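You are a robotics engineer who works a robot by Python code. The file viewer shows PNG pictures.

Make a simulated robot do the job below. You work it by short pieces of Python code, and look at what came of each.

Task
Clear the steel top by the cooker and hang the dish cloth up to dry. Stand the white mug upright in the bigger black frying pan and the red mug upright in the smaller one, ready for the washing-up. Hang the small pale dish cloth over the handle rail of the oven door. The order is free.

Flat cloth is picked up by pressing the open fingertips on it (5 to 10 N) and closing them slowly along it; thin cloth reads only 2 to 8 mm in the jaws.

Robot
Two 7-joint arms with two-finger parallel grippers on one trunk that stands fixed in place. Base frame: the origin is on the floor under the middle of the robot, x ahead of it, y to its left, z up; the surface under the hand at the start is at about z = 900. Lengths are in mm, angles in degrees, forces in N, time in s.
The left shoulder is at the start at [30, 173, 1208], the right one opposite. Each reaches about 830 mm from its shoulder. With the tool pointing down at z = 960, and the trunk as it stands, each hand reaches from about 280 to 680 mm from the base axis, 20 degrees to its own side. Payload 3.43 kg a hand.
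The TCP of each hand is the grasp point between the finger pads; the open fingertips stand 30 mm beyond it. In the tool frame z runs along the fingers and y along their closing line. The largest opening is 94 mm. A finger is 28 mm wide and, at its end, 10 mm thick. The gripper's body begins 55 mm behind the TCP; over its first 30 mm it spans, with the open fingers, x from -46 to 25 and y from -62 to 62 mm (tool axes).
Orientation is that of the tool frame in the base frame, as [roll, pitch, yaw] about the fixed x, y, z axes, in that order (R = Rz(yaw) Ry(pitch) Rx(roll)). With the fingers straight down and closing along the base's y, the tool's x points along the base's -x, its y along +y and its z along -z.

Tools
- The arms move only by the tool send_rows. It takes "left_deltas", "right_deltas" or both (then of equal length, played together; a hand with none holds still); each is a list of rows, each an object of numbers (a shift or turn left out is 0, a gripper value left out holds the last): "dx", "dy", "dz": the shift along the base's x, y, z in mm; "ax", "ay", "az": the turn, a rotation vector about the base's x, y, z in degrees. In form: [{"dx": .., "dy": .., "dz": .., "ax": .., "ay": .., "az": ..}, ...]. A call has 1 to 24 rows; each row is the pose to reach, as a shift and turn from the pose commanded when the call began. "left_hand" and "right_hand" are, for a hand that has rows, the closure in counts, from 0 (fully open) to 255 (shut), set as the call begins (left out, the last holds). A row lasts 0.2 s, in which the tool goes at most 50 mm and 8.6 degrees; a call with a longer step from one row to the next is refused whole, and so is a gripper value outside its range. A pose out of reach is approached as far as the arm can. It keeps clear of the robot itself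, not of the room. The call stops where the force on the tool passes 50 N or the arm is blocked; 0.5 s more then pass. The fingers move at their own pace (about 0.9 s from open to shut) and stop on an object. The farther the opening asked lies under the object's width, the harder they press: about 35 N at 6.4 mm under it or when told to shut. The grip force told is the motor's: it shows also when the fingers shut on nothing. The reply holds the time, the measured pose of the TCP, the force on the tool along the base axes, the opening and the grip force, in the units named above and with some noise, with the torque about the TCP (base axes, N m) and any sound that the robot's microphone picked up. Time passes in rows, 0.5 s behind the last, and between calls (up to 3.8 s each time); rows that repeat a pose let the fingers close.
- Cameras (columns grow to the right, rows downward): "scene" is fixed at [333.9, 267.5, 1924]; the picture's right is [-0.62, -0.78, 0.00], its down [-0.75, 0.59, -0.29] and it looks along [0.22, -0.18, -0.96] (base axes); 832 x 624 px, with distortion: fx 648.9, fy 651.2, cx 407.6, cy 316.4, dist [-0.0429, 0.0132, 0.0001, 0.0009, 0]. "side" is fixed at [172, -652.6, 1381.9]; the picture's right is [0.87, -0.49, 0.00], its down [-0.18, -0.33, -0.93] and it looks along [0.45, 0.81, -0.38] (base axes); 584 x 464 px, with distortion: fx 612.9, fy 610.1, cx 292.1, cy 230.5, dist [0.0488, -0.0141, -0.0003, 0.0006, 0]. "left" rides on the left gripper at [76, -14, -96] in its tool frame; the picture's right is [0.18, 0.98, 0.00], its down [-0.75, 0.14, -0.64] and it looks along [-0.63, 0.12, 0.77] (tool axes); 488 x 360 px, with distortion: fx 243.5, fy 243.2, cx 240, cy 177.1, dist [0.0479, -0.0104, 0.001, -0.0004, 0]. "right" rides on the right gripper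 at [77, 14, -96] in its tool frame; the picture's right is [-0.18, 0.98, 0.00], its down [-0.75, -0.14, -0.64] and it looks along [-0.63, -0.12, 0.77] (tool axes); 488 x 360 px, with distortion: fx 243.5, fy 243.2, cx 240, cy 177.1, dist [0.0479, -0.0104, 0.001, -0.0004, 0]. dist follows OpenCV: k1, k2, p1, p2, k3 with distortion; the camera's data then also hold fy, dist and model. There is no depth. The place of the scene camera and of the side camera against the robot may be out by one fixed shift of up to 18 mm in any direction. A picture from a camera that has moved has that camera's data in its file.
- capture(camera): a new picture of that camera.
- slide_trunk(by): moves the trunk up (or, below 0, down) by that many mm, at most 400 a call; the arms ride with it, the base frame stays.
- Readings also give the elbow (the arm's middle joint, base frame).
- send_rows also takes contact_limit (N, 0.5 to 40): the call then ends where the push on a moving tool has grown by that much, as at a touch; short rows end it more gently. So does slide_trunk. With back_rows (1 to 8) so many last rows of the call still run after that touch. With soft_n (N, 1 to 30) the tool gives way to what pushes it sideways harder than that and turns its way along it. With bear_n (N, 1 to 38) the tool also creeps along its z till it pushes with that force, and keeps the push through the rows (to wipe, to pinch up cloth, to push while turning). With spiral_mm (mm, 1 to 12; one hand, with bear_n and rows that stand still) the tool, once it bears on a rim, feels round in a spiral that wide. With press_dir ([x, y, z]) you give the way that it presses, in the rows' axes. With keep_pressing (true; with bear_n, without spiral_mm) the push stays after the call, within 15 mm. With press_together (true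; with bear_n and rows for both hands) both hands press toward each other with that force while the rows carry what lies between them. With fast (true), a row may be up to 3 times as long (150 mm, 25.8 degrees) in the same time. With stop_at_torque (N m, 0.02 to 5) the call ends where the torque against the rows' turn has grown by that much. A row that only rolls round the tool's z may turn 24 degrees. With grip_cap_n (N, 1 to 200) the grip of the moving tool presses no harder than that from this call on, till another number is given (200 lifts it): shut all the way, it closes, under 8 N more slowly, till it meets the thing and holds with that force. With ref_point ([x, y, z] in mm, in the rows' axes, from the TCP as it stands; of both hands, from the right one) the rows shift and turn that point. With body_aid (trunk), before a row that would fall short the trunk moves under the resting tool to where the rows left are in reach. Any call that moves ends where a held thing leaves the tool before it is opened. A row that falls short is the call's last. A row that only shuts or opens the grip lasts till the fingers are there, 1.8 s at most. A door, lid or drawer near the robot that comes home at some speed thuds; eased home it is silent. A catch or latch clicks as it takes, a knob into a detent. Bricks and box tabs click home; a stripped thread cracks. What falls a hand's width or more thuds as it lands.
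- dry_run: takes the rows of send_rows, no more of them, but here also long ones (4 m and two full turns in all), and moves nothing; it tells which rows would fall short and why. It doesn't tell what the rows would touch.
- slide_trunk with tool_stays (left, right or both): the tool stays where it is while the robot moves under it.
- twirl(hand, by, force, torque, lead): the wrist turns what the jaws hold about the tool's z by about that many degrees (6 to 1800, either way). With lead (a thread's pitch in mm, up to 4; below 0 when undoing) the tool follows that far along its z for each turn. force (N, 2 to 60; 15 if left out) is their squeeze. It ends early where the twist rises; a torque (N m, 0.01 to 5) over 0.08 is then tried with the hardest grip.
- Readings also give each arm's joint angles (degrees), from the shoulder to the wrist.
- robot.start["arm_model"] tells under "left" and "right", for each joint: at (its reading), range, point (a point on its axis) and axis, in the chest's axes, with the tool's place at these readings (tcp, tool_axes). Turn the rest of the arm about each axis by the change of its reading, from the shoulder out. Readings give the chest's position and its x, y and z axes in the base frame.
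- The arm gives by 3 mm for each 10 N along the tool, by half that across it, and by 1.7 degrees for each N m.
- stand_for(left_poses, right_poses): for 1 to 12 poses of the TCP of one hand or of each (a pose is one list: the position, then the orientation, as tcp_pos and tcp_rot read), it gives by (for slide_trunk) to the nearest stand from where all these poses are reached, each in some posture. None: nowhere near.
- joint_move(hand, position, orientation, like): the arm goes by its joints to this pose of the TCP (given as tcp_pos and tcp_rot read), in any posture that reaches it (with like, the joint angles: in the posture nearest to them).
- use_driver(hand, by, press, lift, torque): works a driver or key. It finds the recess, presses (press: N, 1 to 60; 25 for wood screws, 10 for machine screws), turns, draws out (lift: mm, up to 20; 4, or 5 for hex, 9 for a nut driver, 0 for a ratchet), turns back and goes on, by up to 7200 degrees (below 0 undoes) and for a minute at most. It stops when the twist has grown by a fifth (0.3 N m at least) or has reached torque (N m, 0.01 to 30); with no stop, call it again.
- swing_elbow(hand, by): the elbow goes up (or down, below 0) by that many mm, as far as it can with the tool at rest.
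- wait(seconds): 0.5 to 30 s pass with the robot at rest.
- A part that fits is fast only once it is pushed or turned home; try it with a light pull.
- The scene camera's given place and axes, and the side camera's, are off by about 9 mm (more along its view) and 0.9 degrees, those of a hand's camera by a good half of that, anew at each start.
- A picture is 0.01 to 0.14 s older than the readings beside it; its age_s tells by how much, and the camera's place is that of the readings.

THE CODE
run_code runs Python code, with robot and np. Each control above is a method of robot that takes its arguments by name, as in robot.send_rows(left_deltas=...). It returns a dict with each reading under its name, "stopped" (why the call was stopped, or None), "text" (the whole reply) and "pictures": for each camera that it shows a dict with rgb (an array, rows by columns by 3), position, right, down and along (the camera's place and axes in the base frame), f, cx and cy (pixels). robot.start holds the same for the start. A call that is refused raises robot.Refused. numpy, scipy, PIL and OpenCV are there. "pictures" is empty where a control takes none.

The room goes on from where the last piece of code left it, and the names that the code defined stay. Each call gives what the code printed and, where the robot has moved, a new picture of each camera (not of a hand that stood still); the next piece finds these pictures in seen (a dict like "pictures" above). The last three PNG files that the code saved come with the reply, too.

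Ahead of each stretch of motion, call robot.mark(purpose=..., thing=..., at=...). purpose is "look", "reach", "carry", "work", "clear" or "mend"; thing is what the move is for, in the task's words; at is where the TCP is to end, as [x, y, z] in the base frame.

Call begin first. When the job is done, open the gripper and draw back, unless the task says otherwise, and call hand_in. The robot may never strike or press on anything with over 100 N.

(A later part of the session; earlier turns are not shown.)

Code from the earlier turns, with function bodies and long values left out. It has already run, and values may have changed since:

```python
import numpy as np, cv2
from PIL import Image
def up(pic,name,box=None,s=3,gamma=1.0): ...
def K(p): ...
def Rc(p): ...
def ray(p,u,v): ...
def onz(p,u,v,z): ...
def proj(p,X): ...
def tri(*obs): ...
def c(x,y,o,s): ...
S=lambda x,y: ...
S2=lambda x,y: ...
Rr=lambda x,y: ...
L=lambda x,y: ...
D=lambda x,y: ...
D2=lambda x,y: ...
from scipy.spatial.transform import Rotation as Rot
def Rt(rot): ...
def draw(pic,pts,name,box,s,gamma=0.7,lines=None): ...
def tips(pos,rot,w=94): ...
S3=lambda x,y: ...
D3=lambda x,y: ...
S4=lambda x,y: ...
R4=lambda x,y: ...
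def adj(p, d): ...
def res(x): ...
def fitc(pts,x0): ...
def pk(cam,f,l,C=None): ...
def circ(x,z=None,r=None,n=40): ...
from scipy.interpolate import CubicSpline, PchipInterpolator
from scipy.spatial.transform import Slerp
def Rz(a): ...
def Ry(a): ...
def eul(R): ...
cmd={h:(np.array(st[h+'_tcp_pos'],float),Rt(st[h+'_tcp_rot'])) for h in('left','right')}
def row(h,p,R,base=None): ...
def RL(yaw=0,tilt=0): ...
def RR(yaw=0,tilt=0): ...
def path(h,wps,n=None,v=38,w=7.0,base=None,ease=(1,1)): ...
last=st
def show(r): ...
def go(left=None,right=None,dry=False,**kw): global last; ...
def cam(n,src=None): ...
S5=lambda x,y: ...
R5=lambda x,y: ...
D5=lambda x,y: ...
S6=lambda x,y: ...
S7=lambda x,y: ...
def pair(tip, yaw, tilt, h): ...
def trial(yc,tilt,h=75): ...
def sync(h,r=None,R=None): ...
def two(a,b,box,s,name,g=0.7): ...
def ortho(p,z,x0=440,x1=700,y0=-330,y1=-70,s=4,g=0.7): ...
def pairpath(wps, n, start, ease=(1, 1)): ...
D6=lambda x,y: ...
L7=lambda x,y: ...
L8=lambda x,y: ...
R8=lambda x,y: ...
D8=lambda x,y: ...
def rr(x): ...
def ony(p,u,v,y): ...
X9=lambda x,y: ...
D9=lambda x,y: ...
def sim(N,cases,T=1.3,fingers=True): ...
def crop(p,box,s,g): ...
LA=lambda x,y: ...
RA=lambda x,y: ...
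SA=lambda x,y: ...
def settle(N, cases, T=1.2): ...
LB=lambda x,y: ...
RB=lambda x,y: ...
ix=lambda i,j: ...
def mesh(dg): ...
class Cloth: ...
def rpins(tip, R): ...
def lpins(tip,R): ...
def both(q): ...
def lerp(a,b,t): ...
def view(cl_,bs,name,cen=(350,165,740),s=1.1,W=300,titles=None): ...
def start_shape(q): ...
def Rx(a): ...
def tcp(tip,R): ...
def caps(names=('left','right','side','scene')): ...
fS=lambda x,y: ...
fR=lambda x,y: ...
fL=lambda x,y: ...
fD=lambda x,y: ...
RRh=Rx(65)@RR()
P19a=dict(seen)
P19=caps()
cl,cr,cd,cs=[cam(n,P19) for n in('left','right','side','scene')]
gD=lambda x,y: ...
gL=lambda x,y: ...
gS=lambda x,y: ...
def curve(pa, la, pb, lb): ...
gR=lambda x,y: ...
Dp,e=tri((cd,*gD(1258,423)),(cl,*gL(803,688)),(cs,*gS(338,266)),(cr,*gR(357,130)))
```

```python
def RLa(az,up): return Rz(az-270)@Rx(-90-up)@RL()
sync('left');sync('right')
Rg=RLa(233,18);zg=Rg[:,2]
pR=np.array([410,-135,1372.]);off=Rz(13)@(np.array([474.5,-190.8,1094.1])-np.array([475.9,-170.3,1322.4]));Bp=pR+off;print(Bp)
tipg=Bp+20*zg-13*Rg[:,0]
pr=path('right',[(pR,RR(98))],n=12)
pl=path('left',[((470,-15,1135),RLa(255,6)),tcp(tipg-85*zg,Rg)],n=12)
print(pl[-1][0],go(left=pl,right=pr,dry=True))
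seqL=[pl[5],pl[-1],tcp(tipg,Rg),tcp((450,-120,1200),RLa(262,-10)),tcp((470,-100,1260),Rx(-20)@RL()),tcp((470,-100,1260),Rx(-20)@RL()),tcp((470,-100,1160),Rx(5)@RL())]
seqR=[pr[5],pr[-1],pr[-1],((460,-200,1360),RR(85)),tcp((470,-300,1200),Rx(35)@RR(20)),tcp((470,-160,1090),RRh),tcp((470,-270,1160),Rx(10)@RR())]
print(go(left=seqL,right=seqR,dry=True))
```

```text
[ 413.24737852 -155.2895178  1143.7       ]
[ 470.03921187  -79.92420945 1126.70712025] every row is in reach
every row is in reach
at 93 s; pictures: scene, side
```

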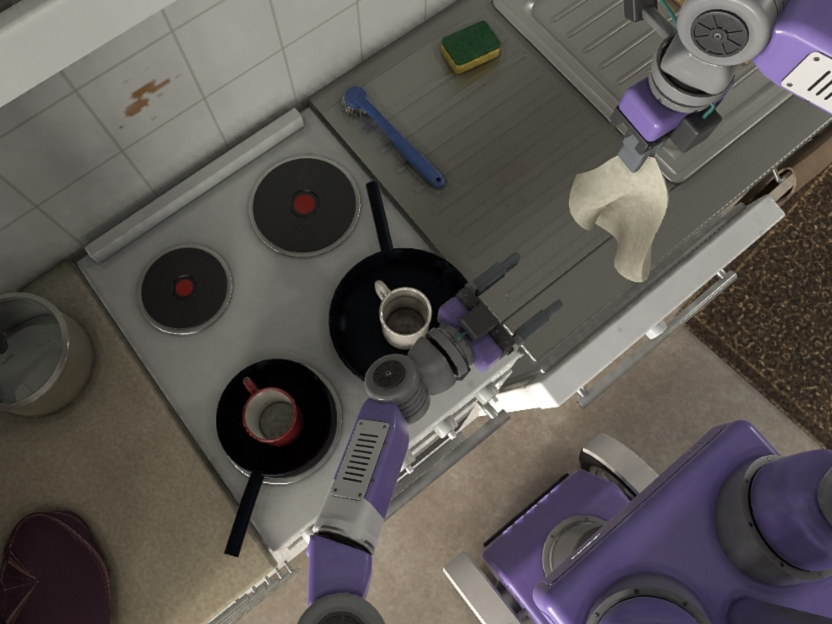

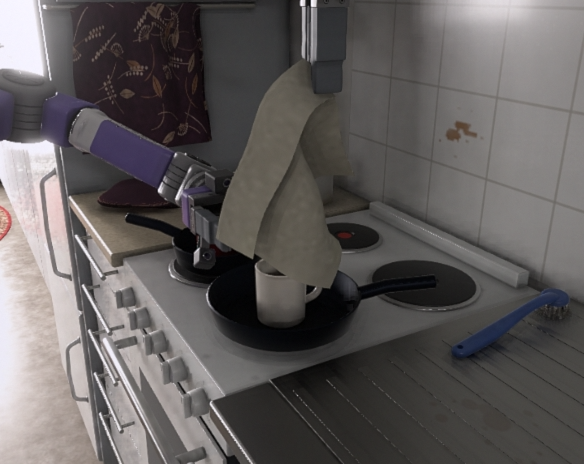

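```python
pR=np.array([410,-140,1402.]);Bp=pR+off;tipg=Bp+20*zg-13*Rg[:,0]
pr=path('right',[(pR,RR(98))],n=12)
pl=path('left',[((466,-35,1160),RLa(255,6)),tcp(tipg-75*zg,Rg)],n=12)
print('wrist z min',min((p-205*R[:,2])[2] for p,R in pl))
t=go(left=pl,right=pr,dry=True);t2=go(left=[pl[5],pl[-1],tcp(tipg,Rg)],right=[pr[5],pr[-1],pr[-1]],dry=True);print(t,t2)
if t.startswith('every') and t2.startswith('every'): r=go(left=pl,right=pr)
```

```text
wrist z min 1096.4488063431022
every row is in reach every row is in reach
stopped: None t 95.8
left [464.0, -93.7, 1161.1] [-1.0, 71.9, -127.7] F [0.1, 0.3, -0.2] T [0.0, 0.01, -0.01] w 71.8 gf 0.1 el [346.9, 236.8, 1165.7] q [18.4, 89.8, 58.5, 60.2, 20.0, 88.0, -104.7]
right [407.6, -140.8, 1401.9] [-179.9, -0.2, 8.2] F [-0.4, -0.7, 0.0] T [0.0, 0.01, 0.0] w 3.0 gf 4.8 el [151.8, -254.4, 1497.4] q [-3.5, 17.0, 28.6, 69.1, -25.9, 105.2, -161.3]
   left joints allow a turn about the tool's z of: [90.0, -300.0]
   right joints allow a turn about the tool's z of: [340.0, -10.0]
   trunk travel left (down, up): [-325.0, 85.0]
   chest position: [0.3, -0.5, 1207.8]
at 96 s; pictures: scene, right, left, side
```

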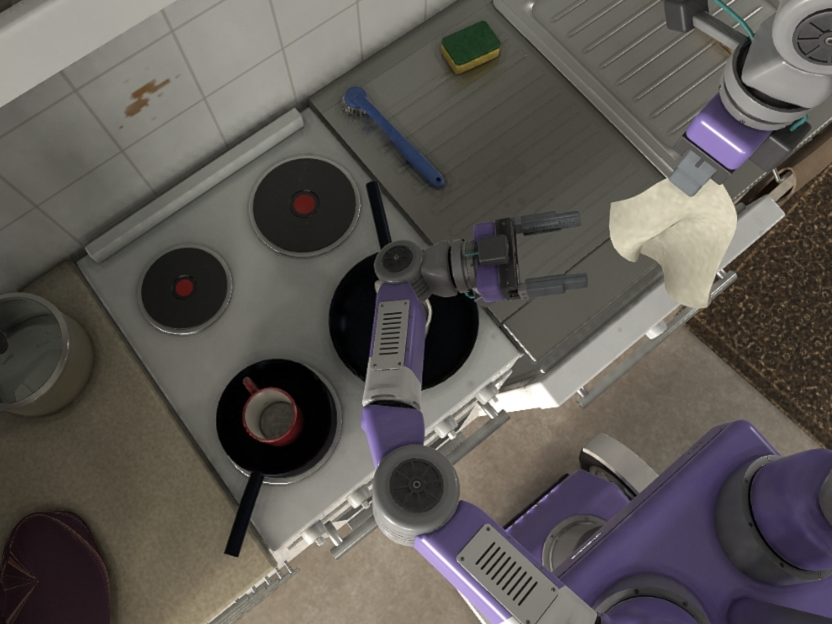

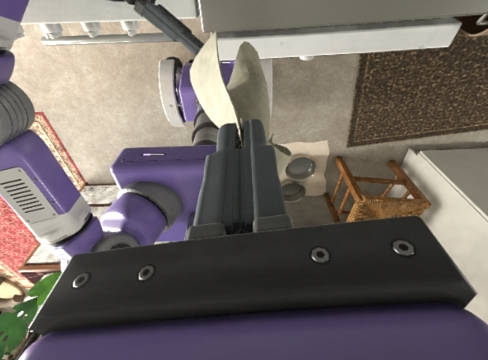

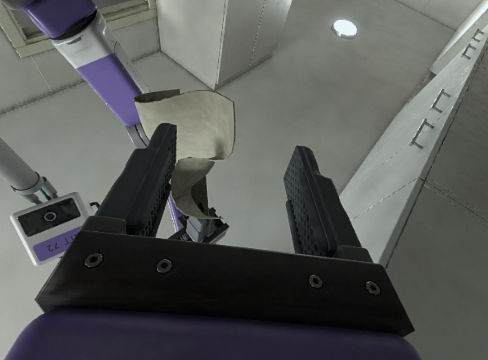

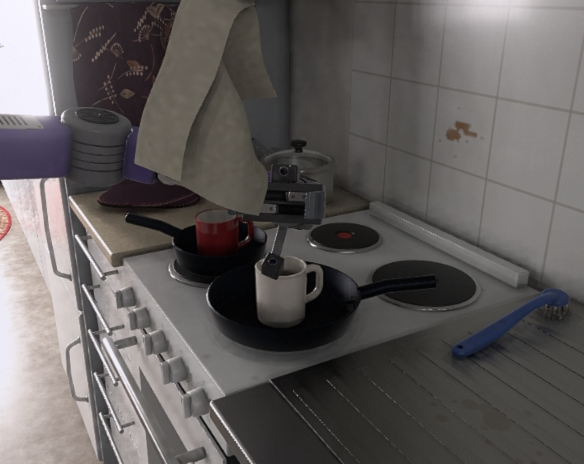

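```python
P20=caps()
draw(cam('side',P20),[Bp],'a.png',(140,10,360,280),5,.7)
draw(cam('left',P20),[Bp],'c.png',(130,40,350,260),5,.9)
draw(cam('scene',P20),[Bp],'b.png',(560,150,760,340),5,.9)
```

```text
at 96 s; pictures: a.png, c.png, b.png
```

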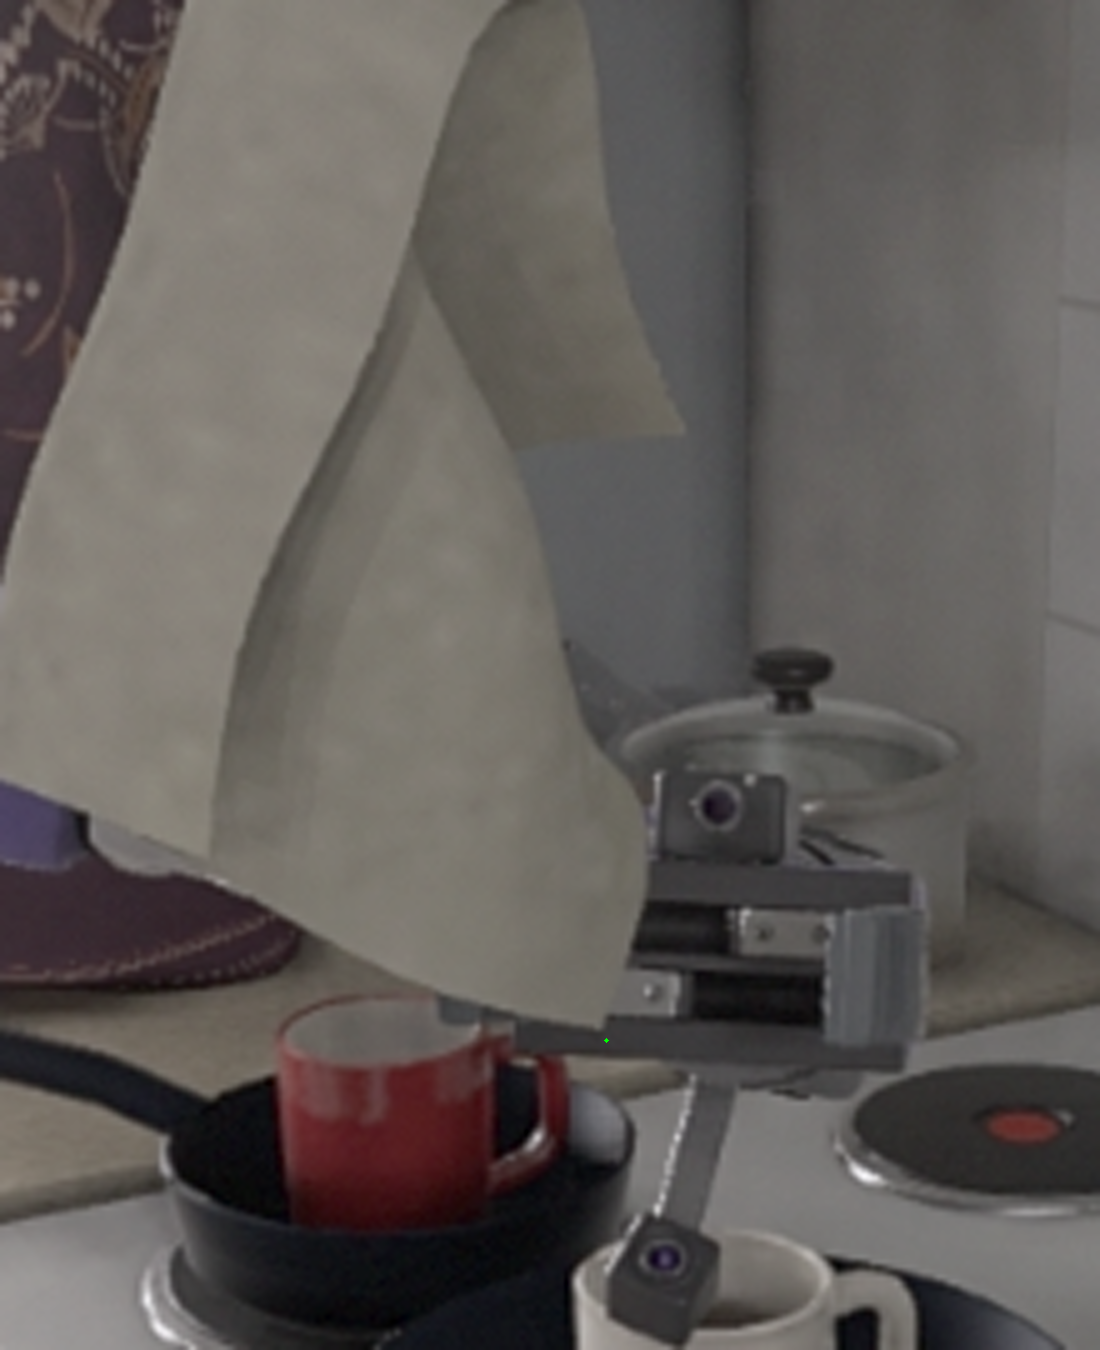

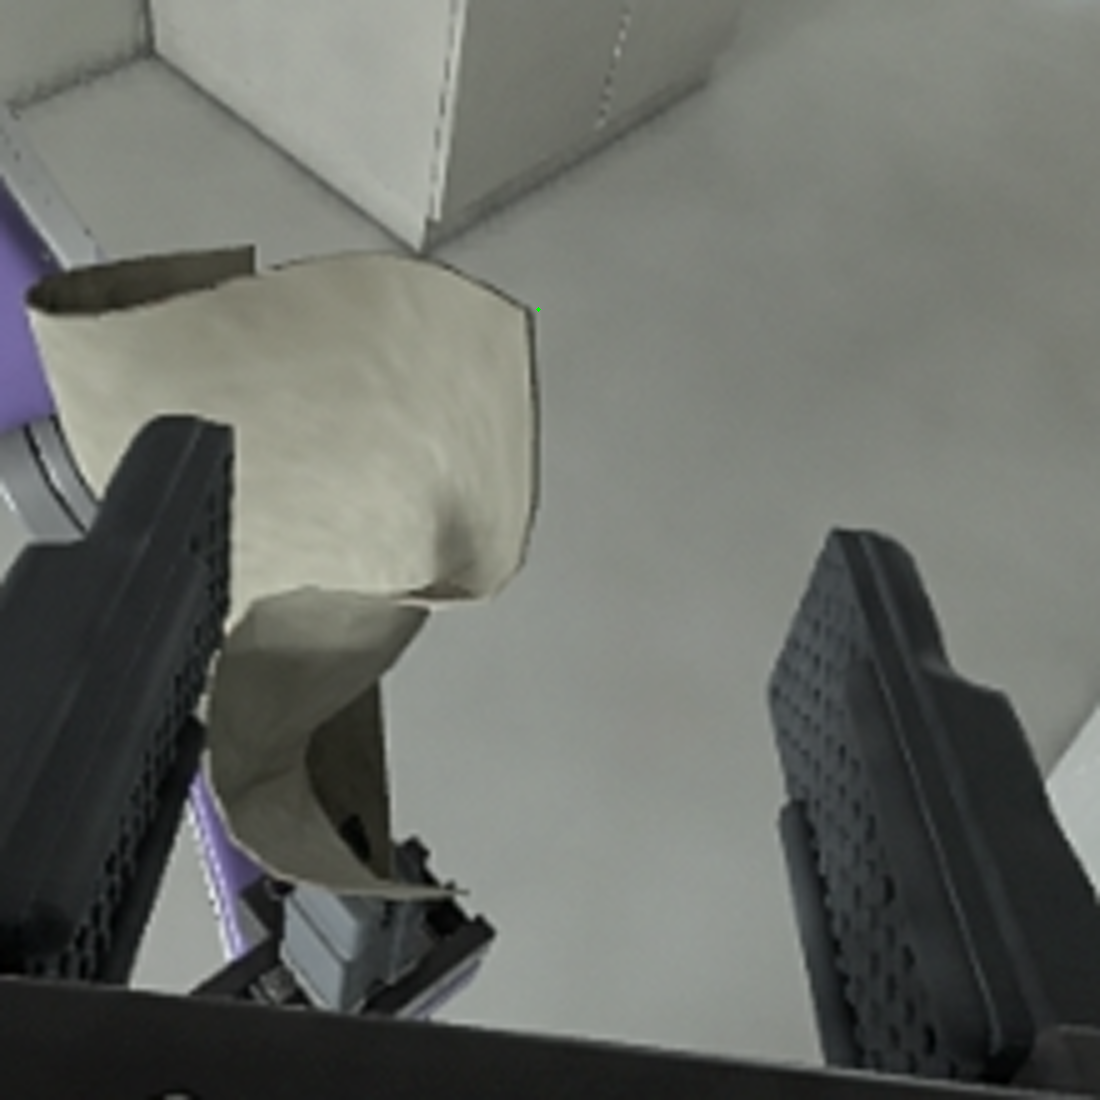

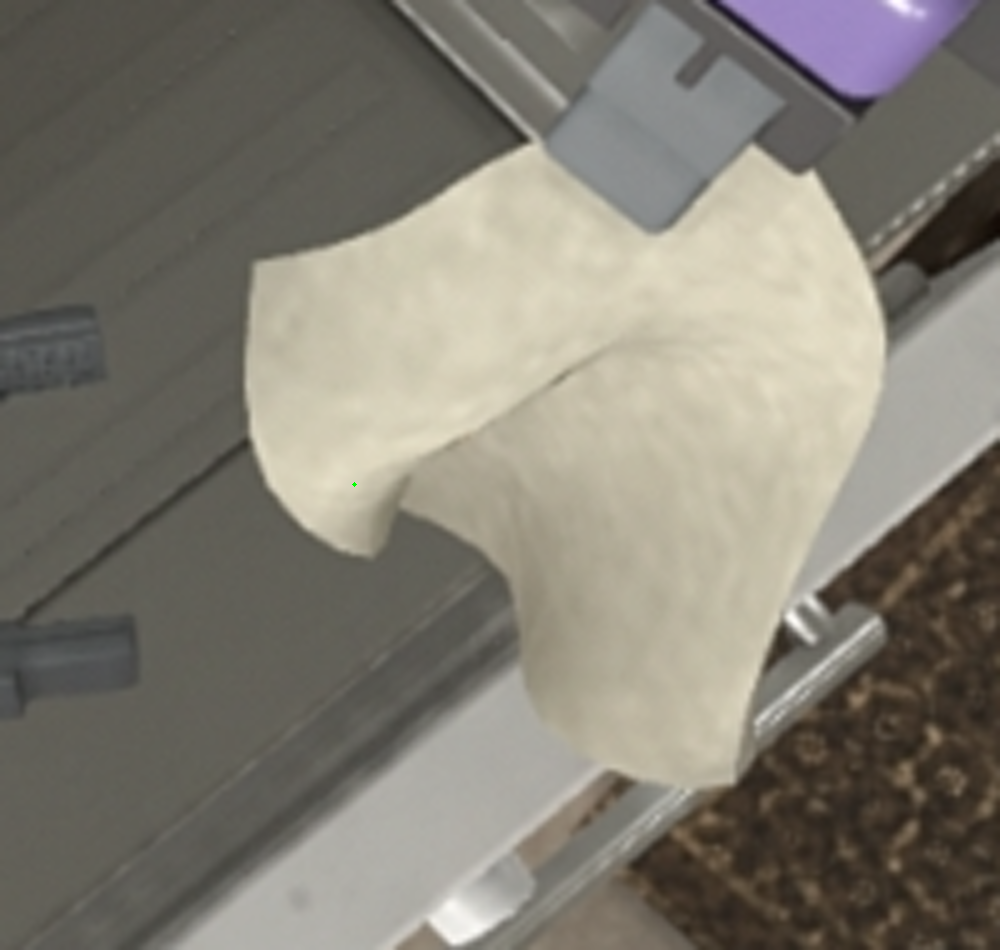

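```python
cl,cr,cd,cs=[cam(n,P20) for n in('left','right','side','scene')]
hD=lambda x,y:c(x,y,(140,10),5);hL=lambda x,y:c(x,y,(130,40),5);hS=lambda x,y:c(x,y,(560,150),5)
pt_,Rt_=np.array(last['left_tcp_pos']),Rt(last['left_tcp_rot'])
tf=lambda X:(Rt_.T@(np.array(X)-pt_)).round(1).tolist()
Bm,e=tri((cd,*hD(603,1030)),(cl,*hL(531,310)));print('B',Bm,e,tf(Bm))
for X,e in curve(cl,[hL(*p) for p in[(538,400),(538,490),(522,565),(490,598)]],cd,[hD(*p) for p in[(603,1030),(630,950),(650,880),(643,810),(620,770),(590,740)]]):print('hem',X,e,tf(X))
for X,e in curve(cd,[hD(*p) for p in[(520,1018),(440,998),(360,960),(280,910),(215,870)]],cl,[hL(*p) for p in[(531,310),(480,280),(420,255),(360,252),(270,270),(170,300),(80,315)]]):print('side',X,e,tf(X))
```

```text
B [ 411.2 -162.4 1176.8] [0.4, 0.4] [12.0, -1.3, 87.2]
hem [419.1, -157.0, 1186.5] 0.0 [-0.1, 1.8, 81.6]
hem [426.8, -150.8, 1196.9] 0.0 [-12.9, 4.2, 75.8]
hem [435.7, -135.8, 1195.1] 0.0 [-16.6, 2.3, 58.7]
hem [442.2, -117.5, 1179.6] 0.0 [-7.6, -3.3, 36.3]
side [392.0, -167.1, 1184.5] 0.0 [9.5, -13.9, 104.1]
side [376.4, -166.0, 1190.9] 0.0 [6.1, -27.1, 114.1]
side [363.5, -159.9, 1198.8] 0.0 [-0.5, -41.1, 119.2]
side [350.6, -154.7, 1209.1] 0.0 [-9.1, -54.6, 125.8]
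side [341.4, -147.4, 1216.1] 0.0 [-15.8, -66.4, 127.6]
at 96 s; pictures: none, as the robot has not moved
```

```python
sync('left',R=Rg)
gp=cmd['left'][0]+Rg@np.array([-1,-2,80.])
pl=path('left',[(gp,Rg)],n=6)
t=go(left=pl,dry=True);print(t)
if t.startswith('every'):
    r=go(left=pl)
    r=go(left=[cmd['left']],left_hand=255,grip_cap_n=20)
```

```text
every row is in reach
stopped: None t 97.9
left [417.5, -151.4, 1186.4] [-1.1, 72.0, -127.6] F [0.0, -0.2, 0.2] T [-0.05, -0.01, -0.03] w 71.8 gf 0.0 el [347.6, 233.6, 1180.3] q [17.0, 87.9, 60.3, 74.0, 21.9, 73.9, -107.4]
right [407.8, -140.8, 1401.7] [-179.9, -0.1, 8.2] F [0.0, 0.1, -0.3] T [0.02, -0.01, 0.01] w 3.0 gf 4.8 el [151.8, -254.4, 1497.4] q [-3.5, 17.1, 28.6, 69.1, -25.9, 105.2, -161.3]
   left joints allow a turn about the tool's z of: [90.0, -300.0]
   trunk travel left (down, up): [-325.0, 85.0]
   chest position: [0.4, -0.5, 1207.8]
stopped: None t 101.3
left [417.5, -151.4, 1186.2] [-1.2, 72.0, -127.7] F [-0.2, 0.1, 0.0] T [0.0, 0.02, 0.0] w 1.9 gf 22.5 el [348.5, 230.3, 1181.4] q [17.0, 87.9, 60.3, 74.0, 21.8, 74.0, -107.4]
right [407.9, -140.8, 1401.7] [-179.9, -0.2, 8.2] F [0.2, -0.6, -0.6] T [0.01, -0.01, 0.0] w 3.0 gf 4.9 el [151.8, -254.4, 1497.4] q [-3.5, 17.1, 28.6, 69.1, -25.9, 105.2, -161.3]
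   left joints allow a turn about the tool's z of: [90.0, -300.0]
   trunk travel left (down, up): [-325.0, 85.0]
   chest position: [0.4, -0.5, 1207.8]
at 102 s; pictures: scene, left, side
```

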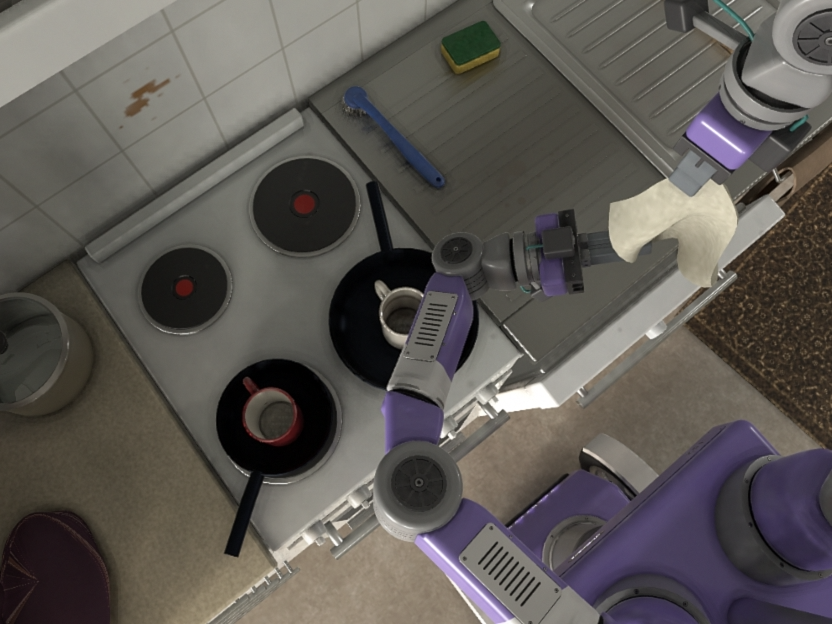

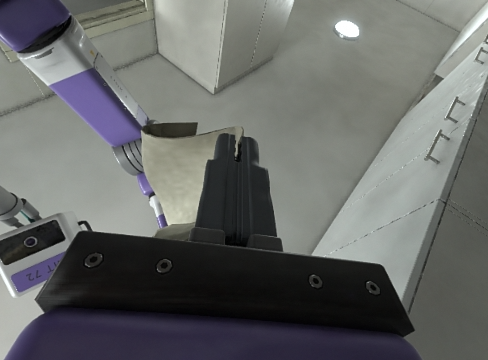

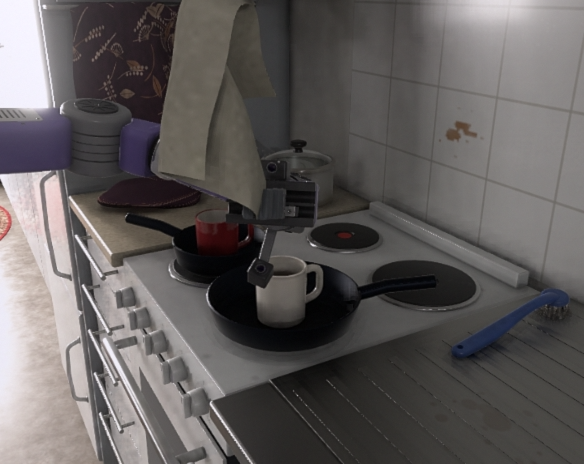

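```python
def tippath(h,wps,n):
    # smooth path of the fingertip through evenly timed waypoints
    p0,Rb=cmd[h];Ps=np.array([p0+30*Rb[:,2]]+[w[0] for w in wps],float);Rs=Rot.from_matrix([Rb]+[w[1] for w in wps]);s=np.linspace(0,1,len(Ps))
    f=PchipInterpolator(s,Ps);sl=Slerp(s,Rs);k=np.arange(n)+.5;sp=np.minimum(1,np.minimum(k/3,(n-k)/3));t=np.clip(np.cumsum(sp)/sp.sum(),0,1)
    return [tcp(p,R) for p,R in zip(f(t),sl(t).as_matrix())]
def steps(h,pp):
    q=[cmd[h]]+pp;return max(np.linalg.norm(a[0]-b[0]) for a,b in zip(q,q[1:])).round(1),max(np.degrees(Rot.from_matrix(a[1]@b[1].T).magnitude()) for a,b in zip(q,q[1:])).round(1)
sync('left');sync('right')
pl=tippath('left',[((425,-145,1212),RLa(246,-2)),((453,-120,1236),RLa(258,-24)),((473,-105,1254),RLa(266,-45)),((480,-100,1260),RLa(270,-65))],21)
pr=tippath('right',[((430,-215,1350),Rx(13)@RR(74)),((458,-255,1280),Rx(29)@RR(48)),((476,-240,1195),Rx(45)@RR(23)),((480,-208,1135),Rx(60)@RR(0))],21)
print(steps('left',pl),steps('right',pr),[int(np.linalg.norm(a[0]+30*a[1][:,2]-b[0]-30*b[1][:,2])) for a,b in zip(pl,pr)])
t=go(left=pl,right=pr,dry=True);print(t)
if t.startswith('every'):
    robot.mark(purpose='mend',thing='dish cloth',at=[480,-87,1287])
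    r=go(left=pl,right=pr)
```

```text
(np.float64(11.4), np.float64(5.6)) (np.float64(22.6), np.float64(6.8)) [178, 174, 168, 162, 157, 154, 151, 147, 144, 143, 140, 139, 139, 142, 147, 151, 156, 160, 163, 164, 165]
every row is in reach
stopped: None t 107.9
left [479.2, -88.1, 1286.6] [179.8, 25.0, 90.2] F [-0.2, -0.2, -2.3] T [0.11, 0.02, 0.02] w 1.9 gf 22.2 el [246.2, 187.6, 1452.1] q [-13.8, 38.9, 27.6, 70.0, -13.9, 71.7, -50.3]
right [481.2, -232.2, 1151.4] [-179.7, 59.8, -89.9] F [-0.9, 1.3, 3.3] T [0.12, -0.05, 0.05] w 3.0 gf 4.9 el [221.3, -359.5, 1394.3] q [32.5, 36.5, 12.0, 83.5, 30.0, 78.6, -122.6]
   left joints allow a turn about the tool's z of: [140.0, -250.0]
   right joints allow a turn about the tool's z of: [310.0, -110.0]
   trunk travel left (down, up): [-325.0, 85.0]
   chest position: [0.4, -0.3, 1207.8]
at 108 s; pictures: scene, right, left, side
```

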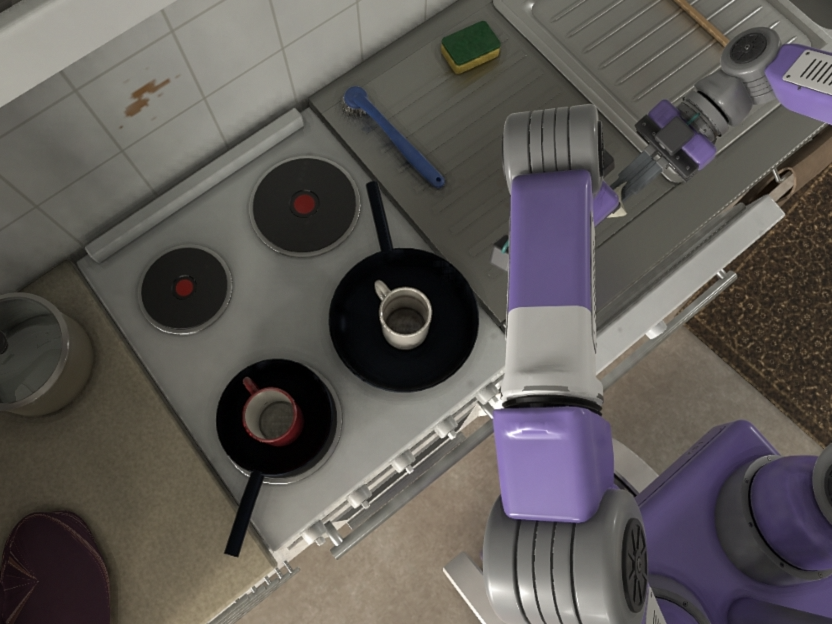

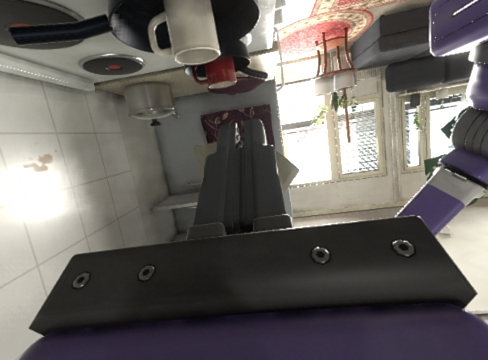

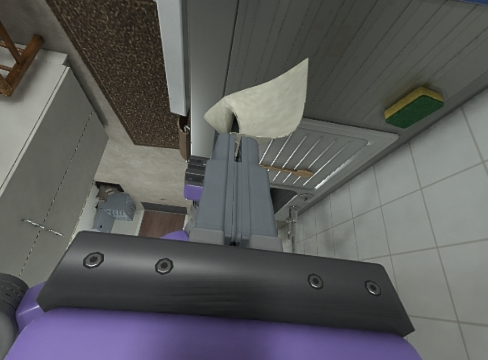

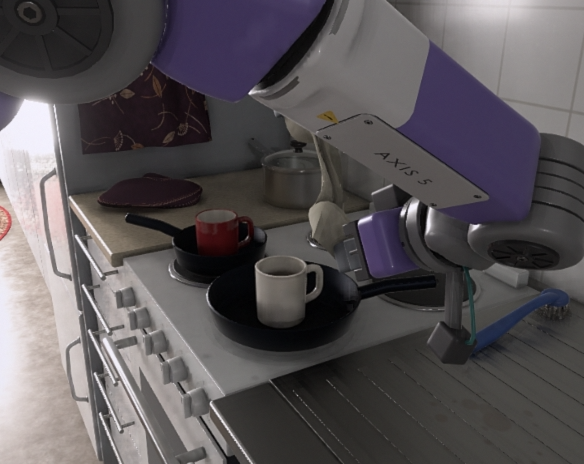

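```python
sync('left');sync('right')
p0,Rr0=cmd['right'];zr=Rr0[:,2]
pr=[(p0-zr*d+[0,0,z],Rr0) for d,z in((-2,2),(-2,2),(-2,2),(8,2),(28,0),(52,0),(68,0),(75,0))]
r=go(right=pr,right_hand=60)
```

```text
stopped: None t 111.3
left [479.1, -87.9, 1287.7] [179.8, 25.0, 90.2] F [-0.8, -0.4, -0.4] T [0.02, -0.01, 0.02] w 1.9 gf 22.2 el [246.2, 187.6, 1452.1] q [-13.8, 38.8, 27.6, 69.9, -13.8, 71.8, -50.3]
right [481.0, -297.3, 1186.2] [179.9, 59.8, -90.2] F [0.5, -0.9, -0.3] T [0.02, 0.0, -0.04] w 72.0 gf 0.0 el [216.3, -375.4, 1381.5] q [36.1, 37.8, 11.2, 69.7, 28.3, 92.1, -119.8]
   right joints allow a turn about the tool's z of: [310.0, -110.0]
   trunk travel left (down, up): [-325.0, 85.0]
   chest position: [0.4, -0.5, 1207.8]
at 112 s; pictures: scene, right, side
```

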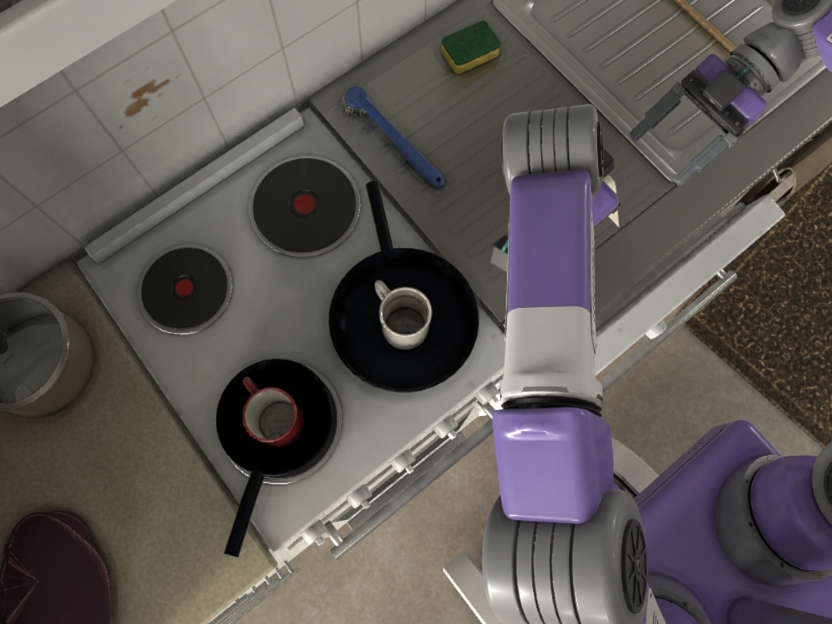

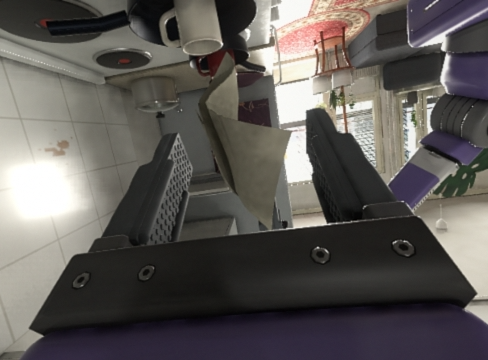

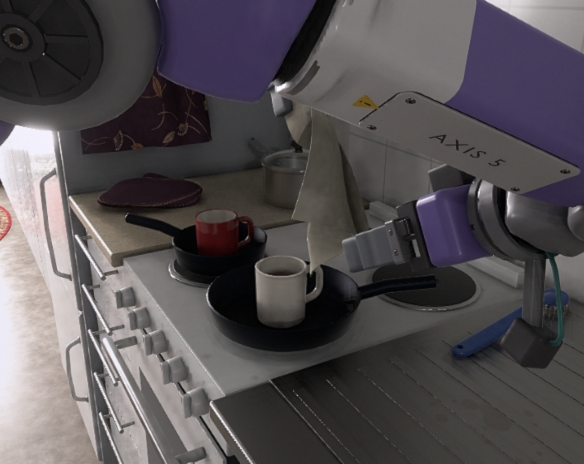

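```python
P21=caps()
Image.fromarray(crop(P21['side'],(230,100,430,350),5,.7)).save('a.png')
Image.fromarray(crop(P21['right'],(120,0,380,260),4.5,.7)).save('b.png')
Image.fromarray(crop(P21['left'],(130,0,370,220),5,.9)).save('c.png')
```

```text
at 115 s; pictures: a.png, b.png, c.png
```

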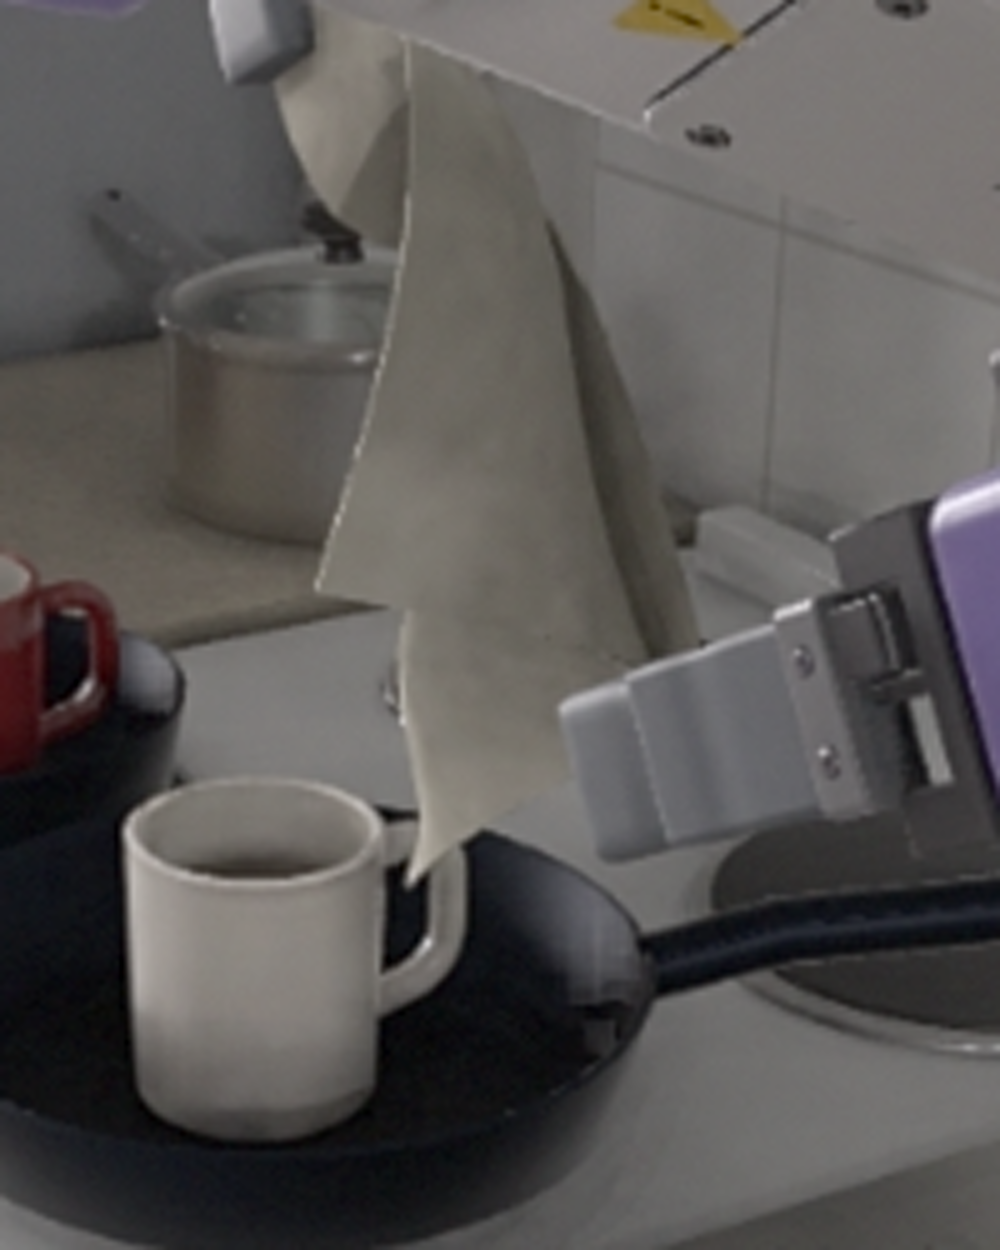

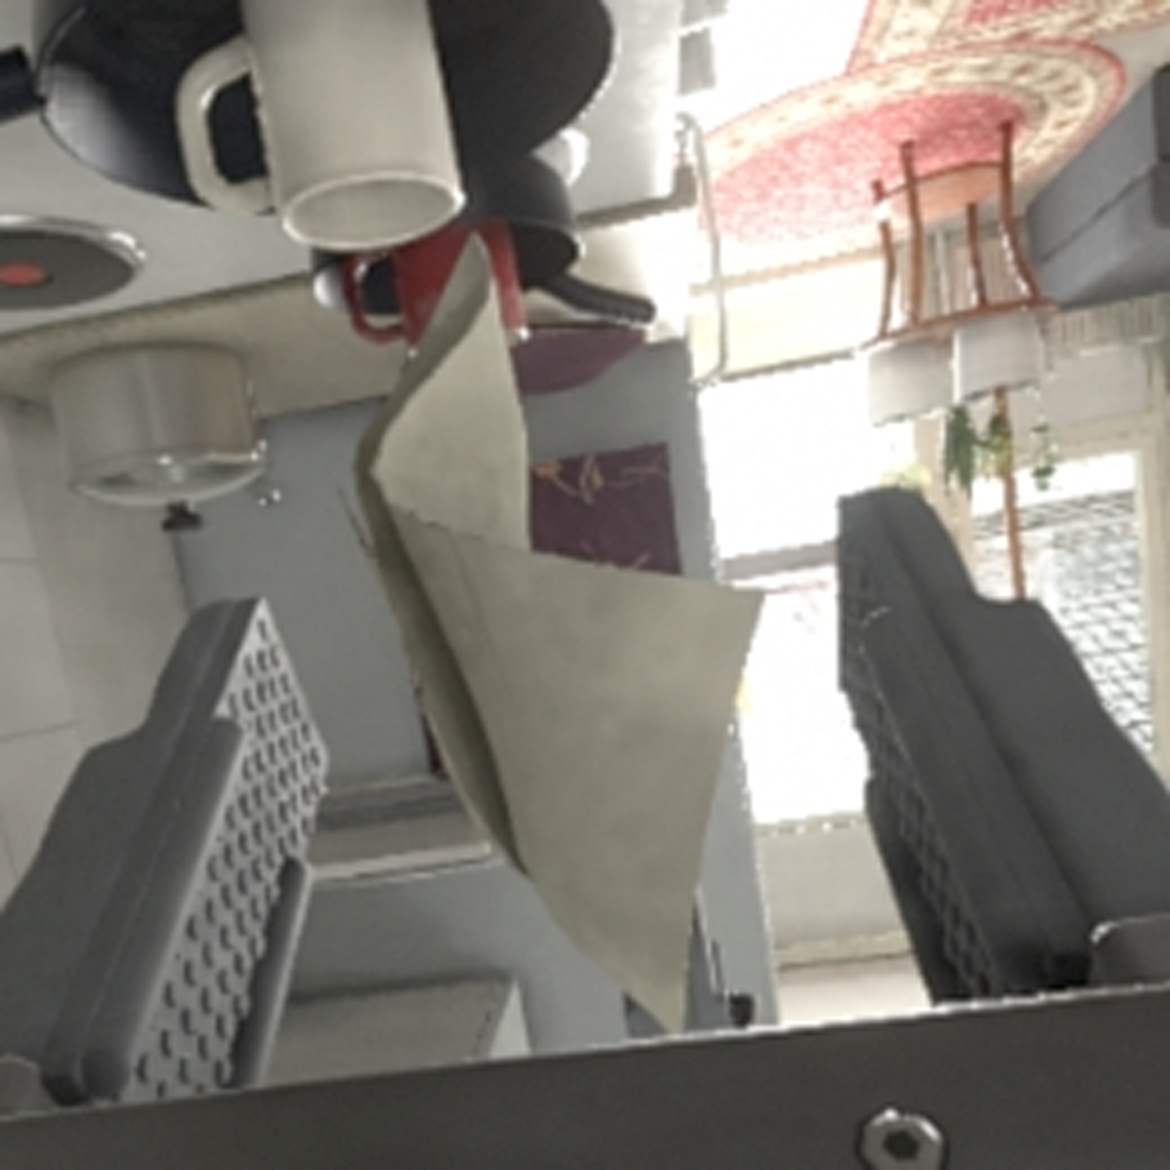

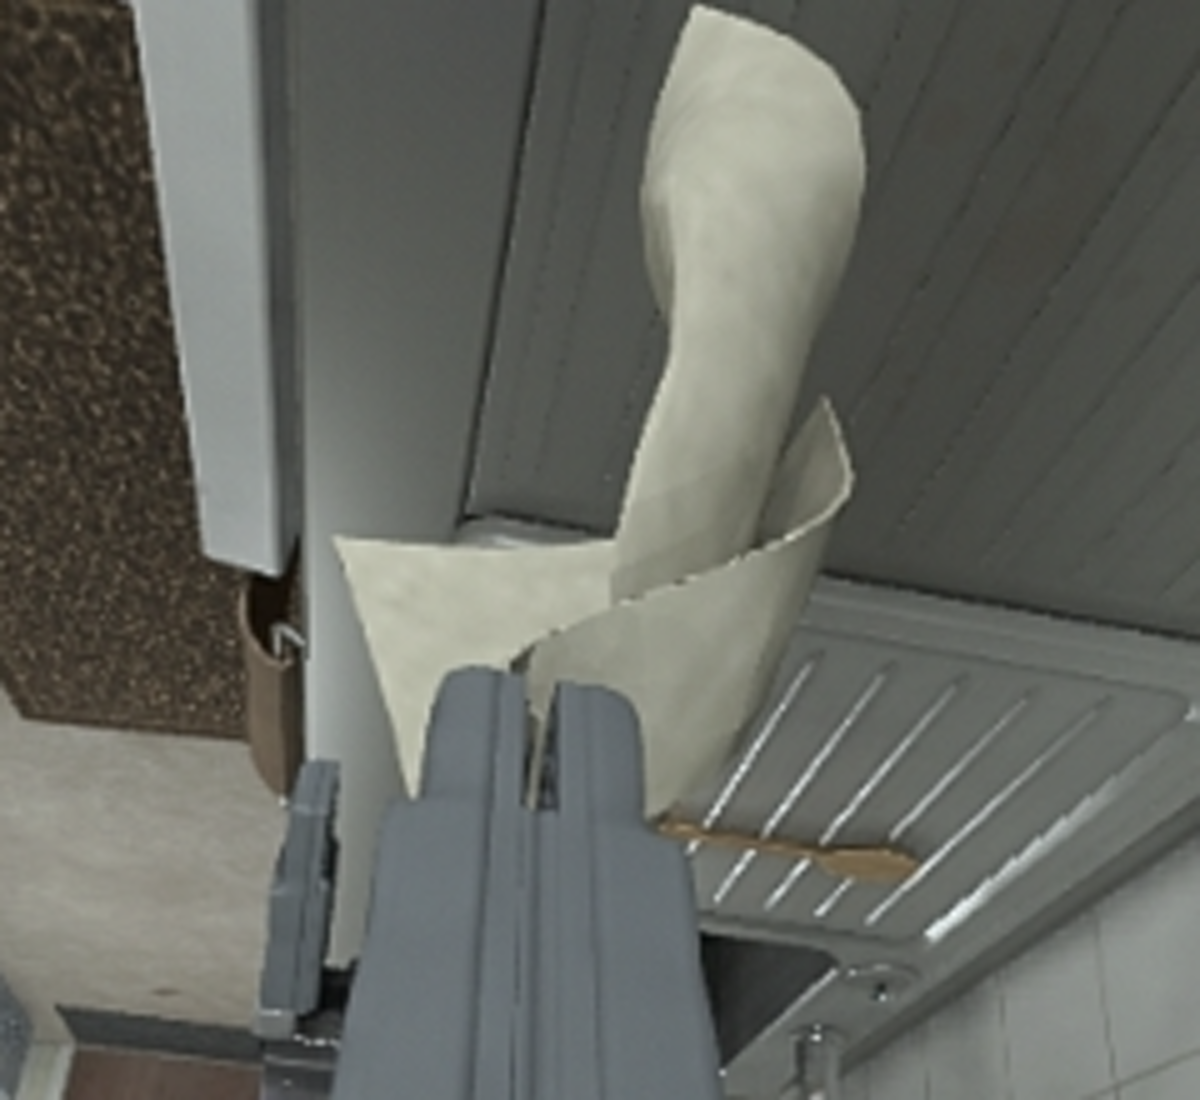

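```python
cl,cr,cd,cs=[cam(n,P21) for n in('left','right','side','scene')]
kD=lambda x,y:c(x,y,(230,100),5);kR=lambda x,y:c(x,y,(120,0),4.5);kL=lambda x,y:c(x,y,(130,0),5)
Dp,e=tri((cd,*kD(316,590)),(cr,*kR(765,592)),(cl,*kL(333,536)));print('D',Dp,e)
print('C',tri((cd,*kD(408,885)),(cr,*kR(475,230)),(cl,*kL(695,5))))
print('A',tri((cr,*kR(342,490)),(cl,*kL(825,395))))
print('top edge');[print(x) for x in curve(cr,[kR(*p) for p in[(745,670),(718,770),(697,870),(688,960),(685,1025)]],cd,[kD(*p) for p in[(316,590),(350,480),(385,350),(407,230),(409,130),(408,40)]])]
print('side edge');[print(x) for x in curve(cr,[kR(*p) for p in[(700,583),(620,570),(530,550),(450,528),(395,510)]],cl,[kL(*p) for p in[(333,536),(400,541),(480,547),(560,545),(615,540),(700,525)]])]
print('side edge 2');[print(x) for x in curve(cr,[kR(*p) for p in[(700,583),(620,570),(530,550),(450,528)]],cd,[kD(*p) for p in[(316,590),(405,610),(480,622),(550,637),(640,660)]])]
```

```text
D [ 444.5 -166.4 1170. ] [0.8, 1.3, 1.0]
C (array([ 501. , -111.3, 1067.5]), [0.7, 0.9, 0.5])
A (array([ 540. , -141.9, 1130.1]), [0.3, 0.3])
top edge
([450.0, -168.5, 1187.0], 0.0)
([458.8, -165.9, 1208.8], 0.0)
([466.6, -162.5, 1232.3], 0.1)
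([471.9, -156.1, 1256.2], 0.0)
([474.6, -152.0, 1273.8], 0.7)
side edge
([457.2, -167.0, 1166.6], 0.0)
([474.1, -170.8, 1161.0], 0.0)
([492.7, -173.7, 1153.7], 0.0)
([509.0, -175.1, 1146.4], 0.0)
([520.0, -175.9, 1140.8], 0.0)
side edge 2
([457.5, -173.9, 1166.6], 0.0)
([474.0, -175.4, 1161.1], 0.0)
([492.7, -173.7, 1153.7], 0.0)
([509.8, -170.5, 1145.9], 0.0)
at 115 s; pictures: none, as the robot has not moved
```

```python
def RRa(az,down): return Rz(az-90)@Rx(90-down)@RR()
sync('left');sync('right')
tl=cmd['left'][0]+30*cmd['left'][1][:,2];Rl2=Rz(45)@cmd['left'][1];tl2=tl+[-10,-5,0]
Dq=tl2+Rz(45)@(Dp-tl);Rg=RRa(48,19);tipg=Dq+22*Rg[:,2]-14*Rg[:,0];print(Dq,tipg)
pl=tippath('left',[(tl2,Rl2)],12)
pr=tippath('right',[((462,-252,1188),RRa(68,24)),(tipg-72*Rg[:,2],Rg)],12)
print(steps('left',pl),steps('right',pr))
t=go(left=pl,right=pr,dry=True)
t2=go(left=[pl[5],pl[-1],pl[-1],tcp((470,-105,1215),RL(20)@np.eye(3)),tcp((470,-100,1160),RL())],right=[pr[5],pr[-1],tcp(tipg,Rg),tcp((490,-225,1165),RRa(70,55)),tcp((470,-262,1160),RR())],dry=True);print(t,t2)
if t.startswith('every'):
    robot.mark(purpose='mend',thing='dish cloth',at=(tipg-30*Rg[:,2]).round().tolist())
    r=go(left=pl,right=pr)
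```

```text
[ 491.17690053 -176.58723764 1170.        ] [ 508.14562636 -157.74155838 1176.07476066]
(np.float64(2.3), np.float64(5.0)) (np.float64(11.6), np.float64(5.1))
every row is in reach every row is in reach
stopped: None t 117.7
left [460.5, -96.4, 1287.5] [179.6, 25.0, 134.9] F [-0.3, -0.5, 0.4] T [0.0, 0.03, -0.03] w 1.9 gf 22.5 el [186.4, 174.5, 1492.7] q [-29.3, 28.3, 12.3, 86.7, -22.7, 55.0, 2.8]
right [444.0, -229.4, 1210.6] [179.7, 70.6, -132.6] F [0.7, -0.2, -1.1] T [0.02, -0.02, 0.0] w 72.0 gf 0.1 el [99.0, -331.5, 1485.0] q [44.4, 9.6, 15.7, 124.0, 73.4, 52.1, -137.6]
   left joints allow a turn about the tool's z of: [190.0, -220.0]
   right joints allow a turn about the tool's z of: [310.0, -30.0]
   trunk travel left (down, up): [-325.0, 85.0]
   chest position: [0.5, -0.4, 1207.8]
at 118 s; pictures: scene, right, left, side
```

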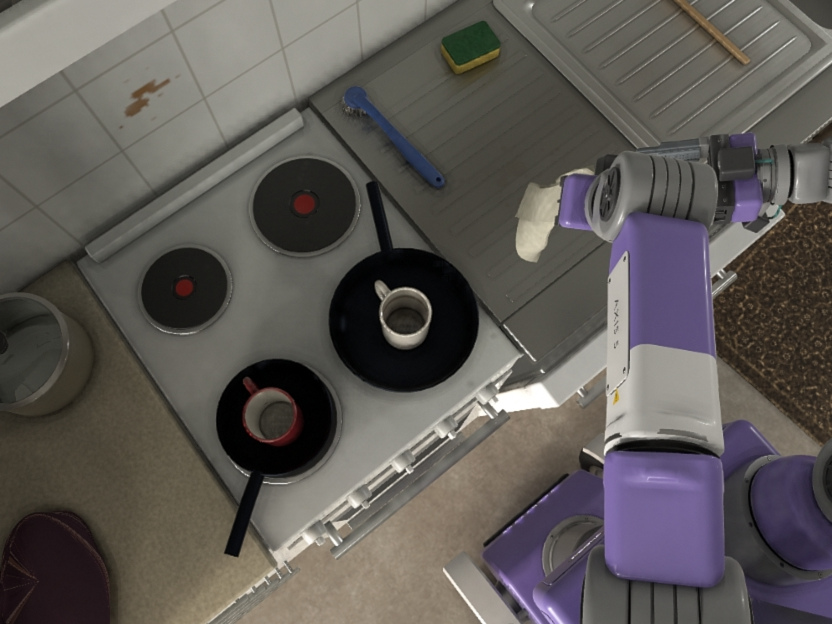

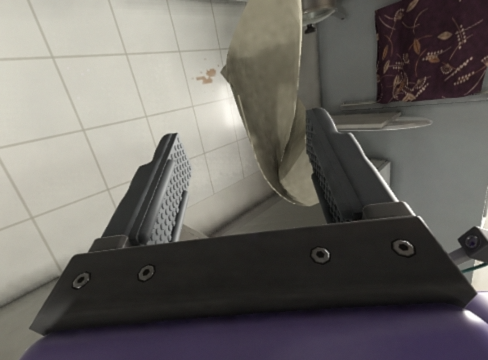

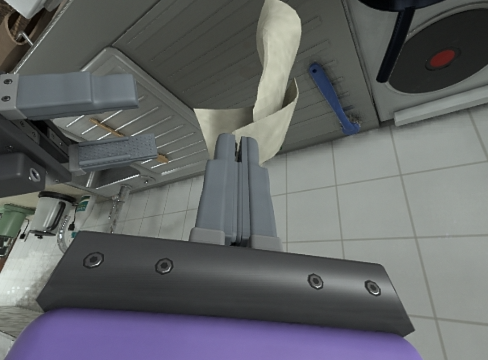

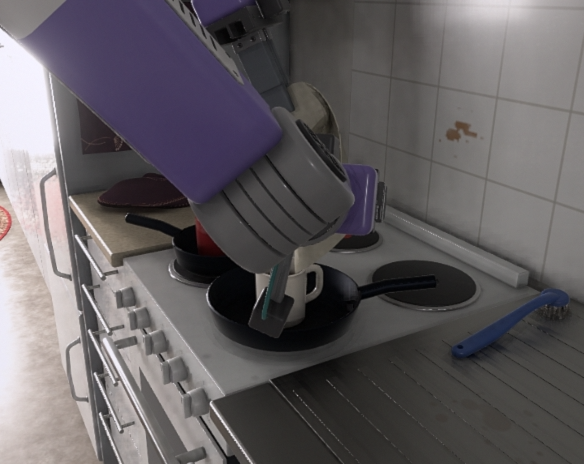

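```python
P22=caps()
draw(cam('side',P22),[Dq],'a.png',(200,60,460,330),4,.7)
draw(cam('right',P22),[Dq],'b.png',(120,0,380,260),4.5,.7)
draw(cam('left',P22),[Dq],'c.png',(130,0,370,220),5,.9)
```

```text
at 118 s; pictures: a.png, b.png, c.png
```

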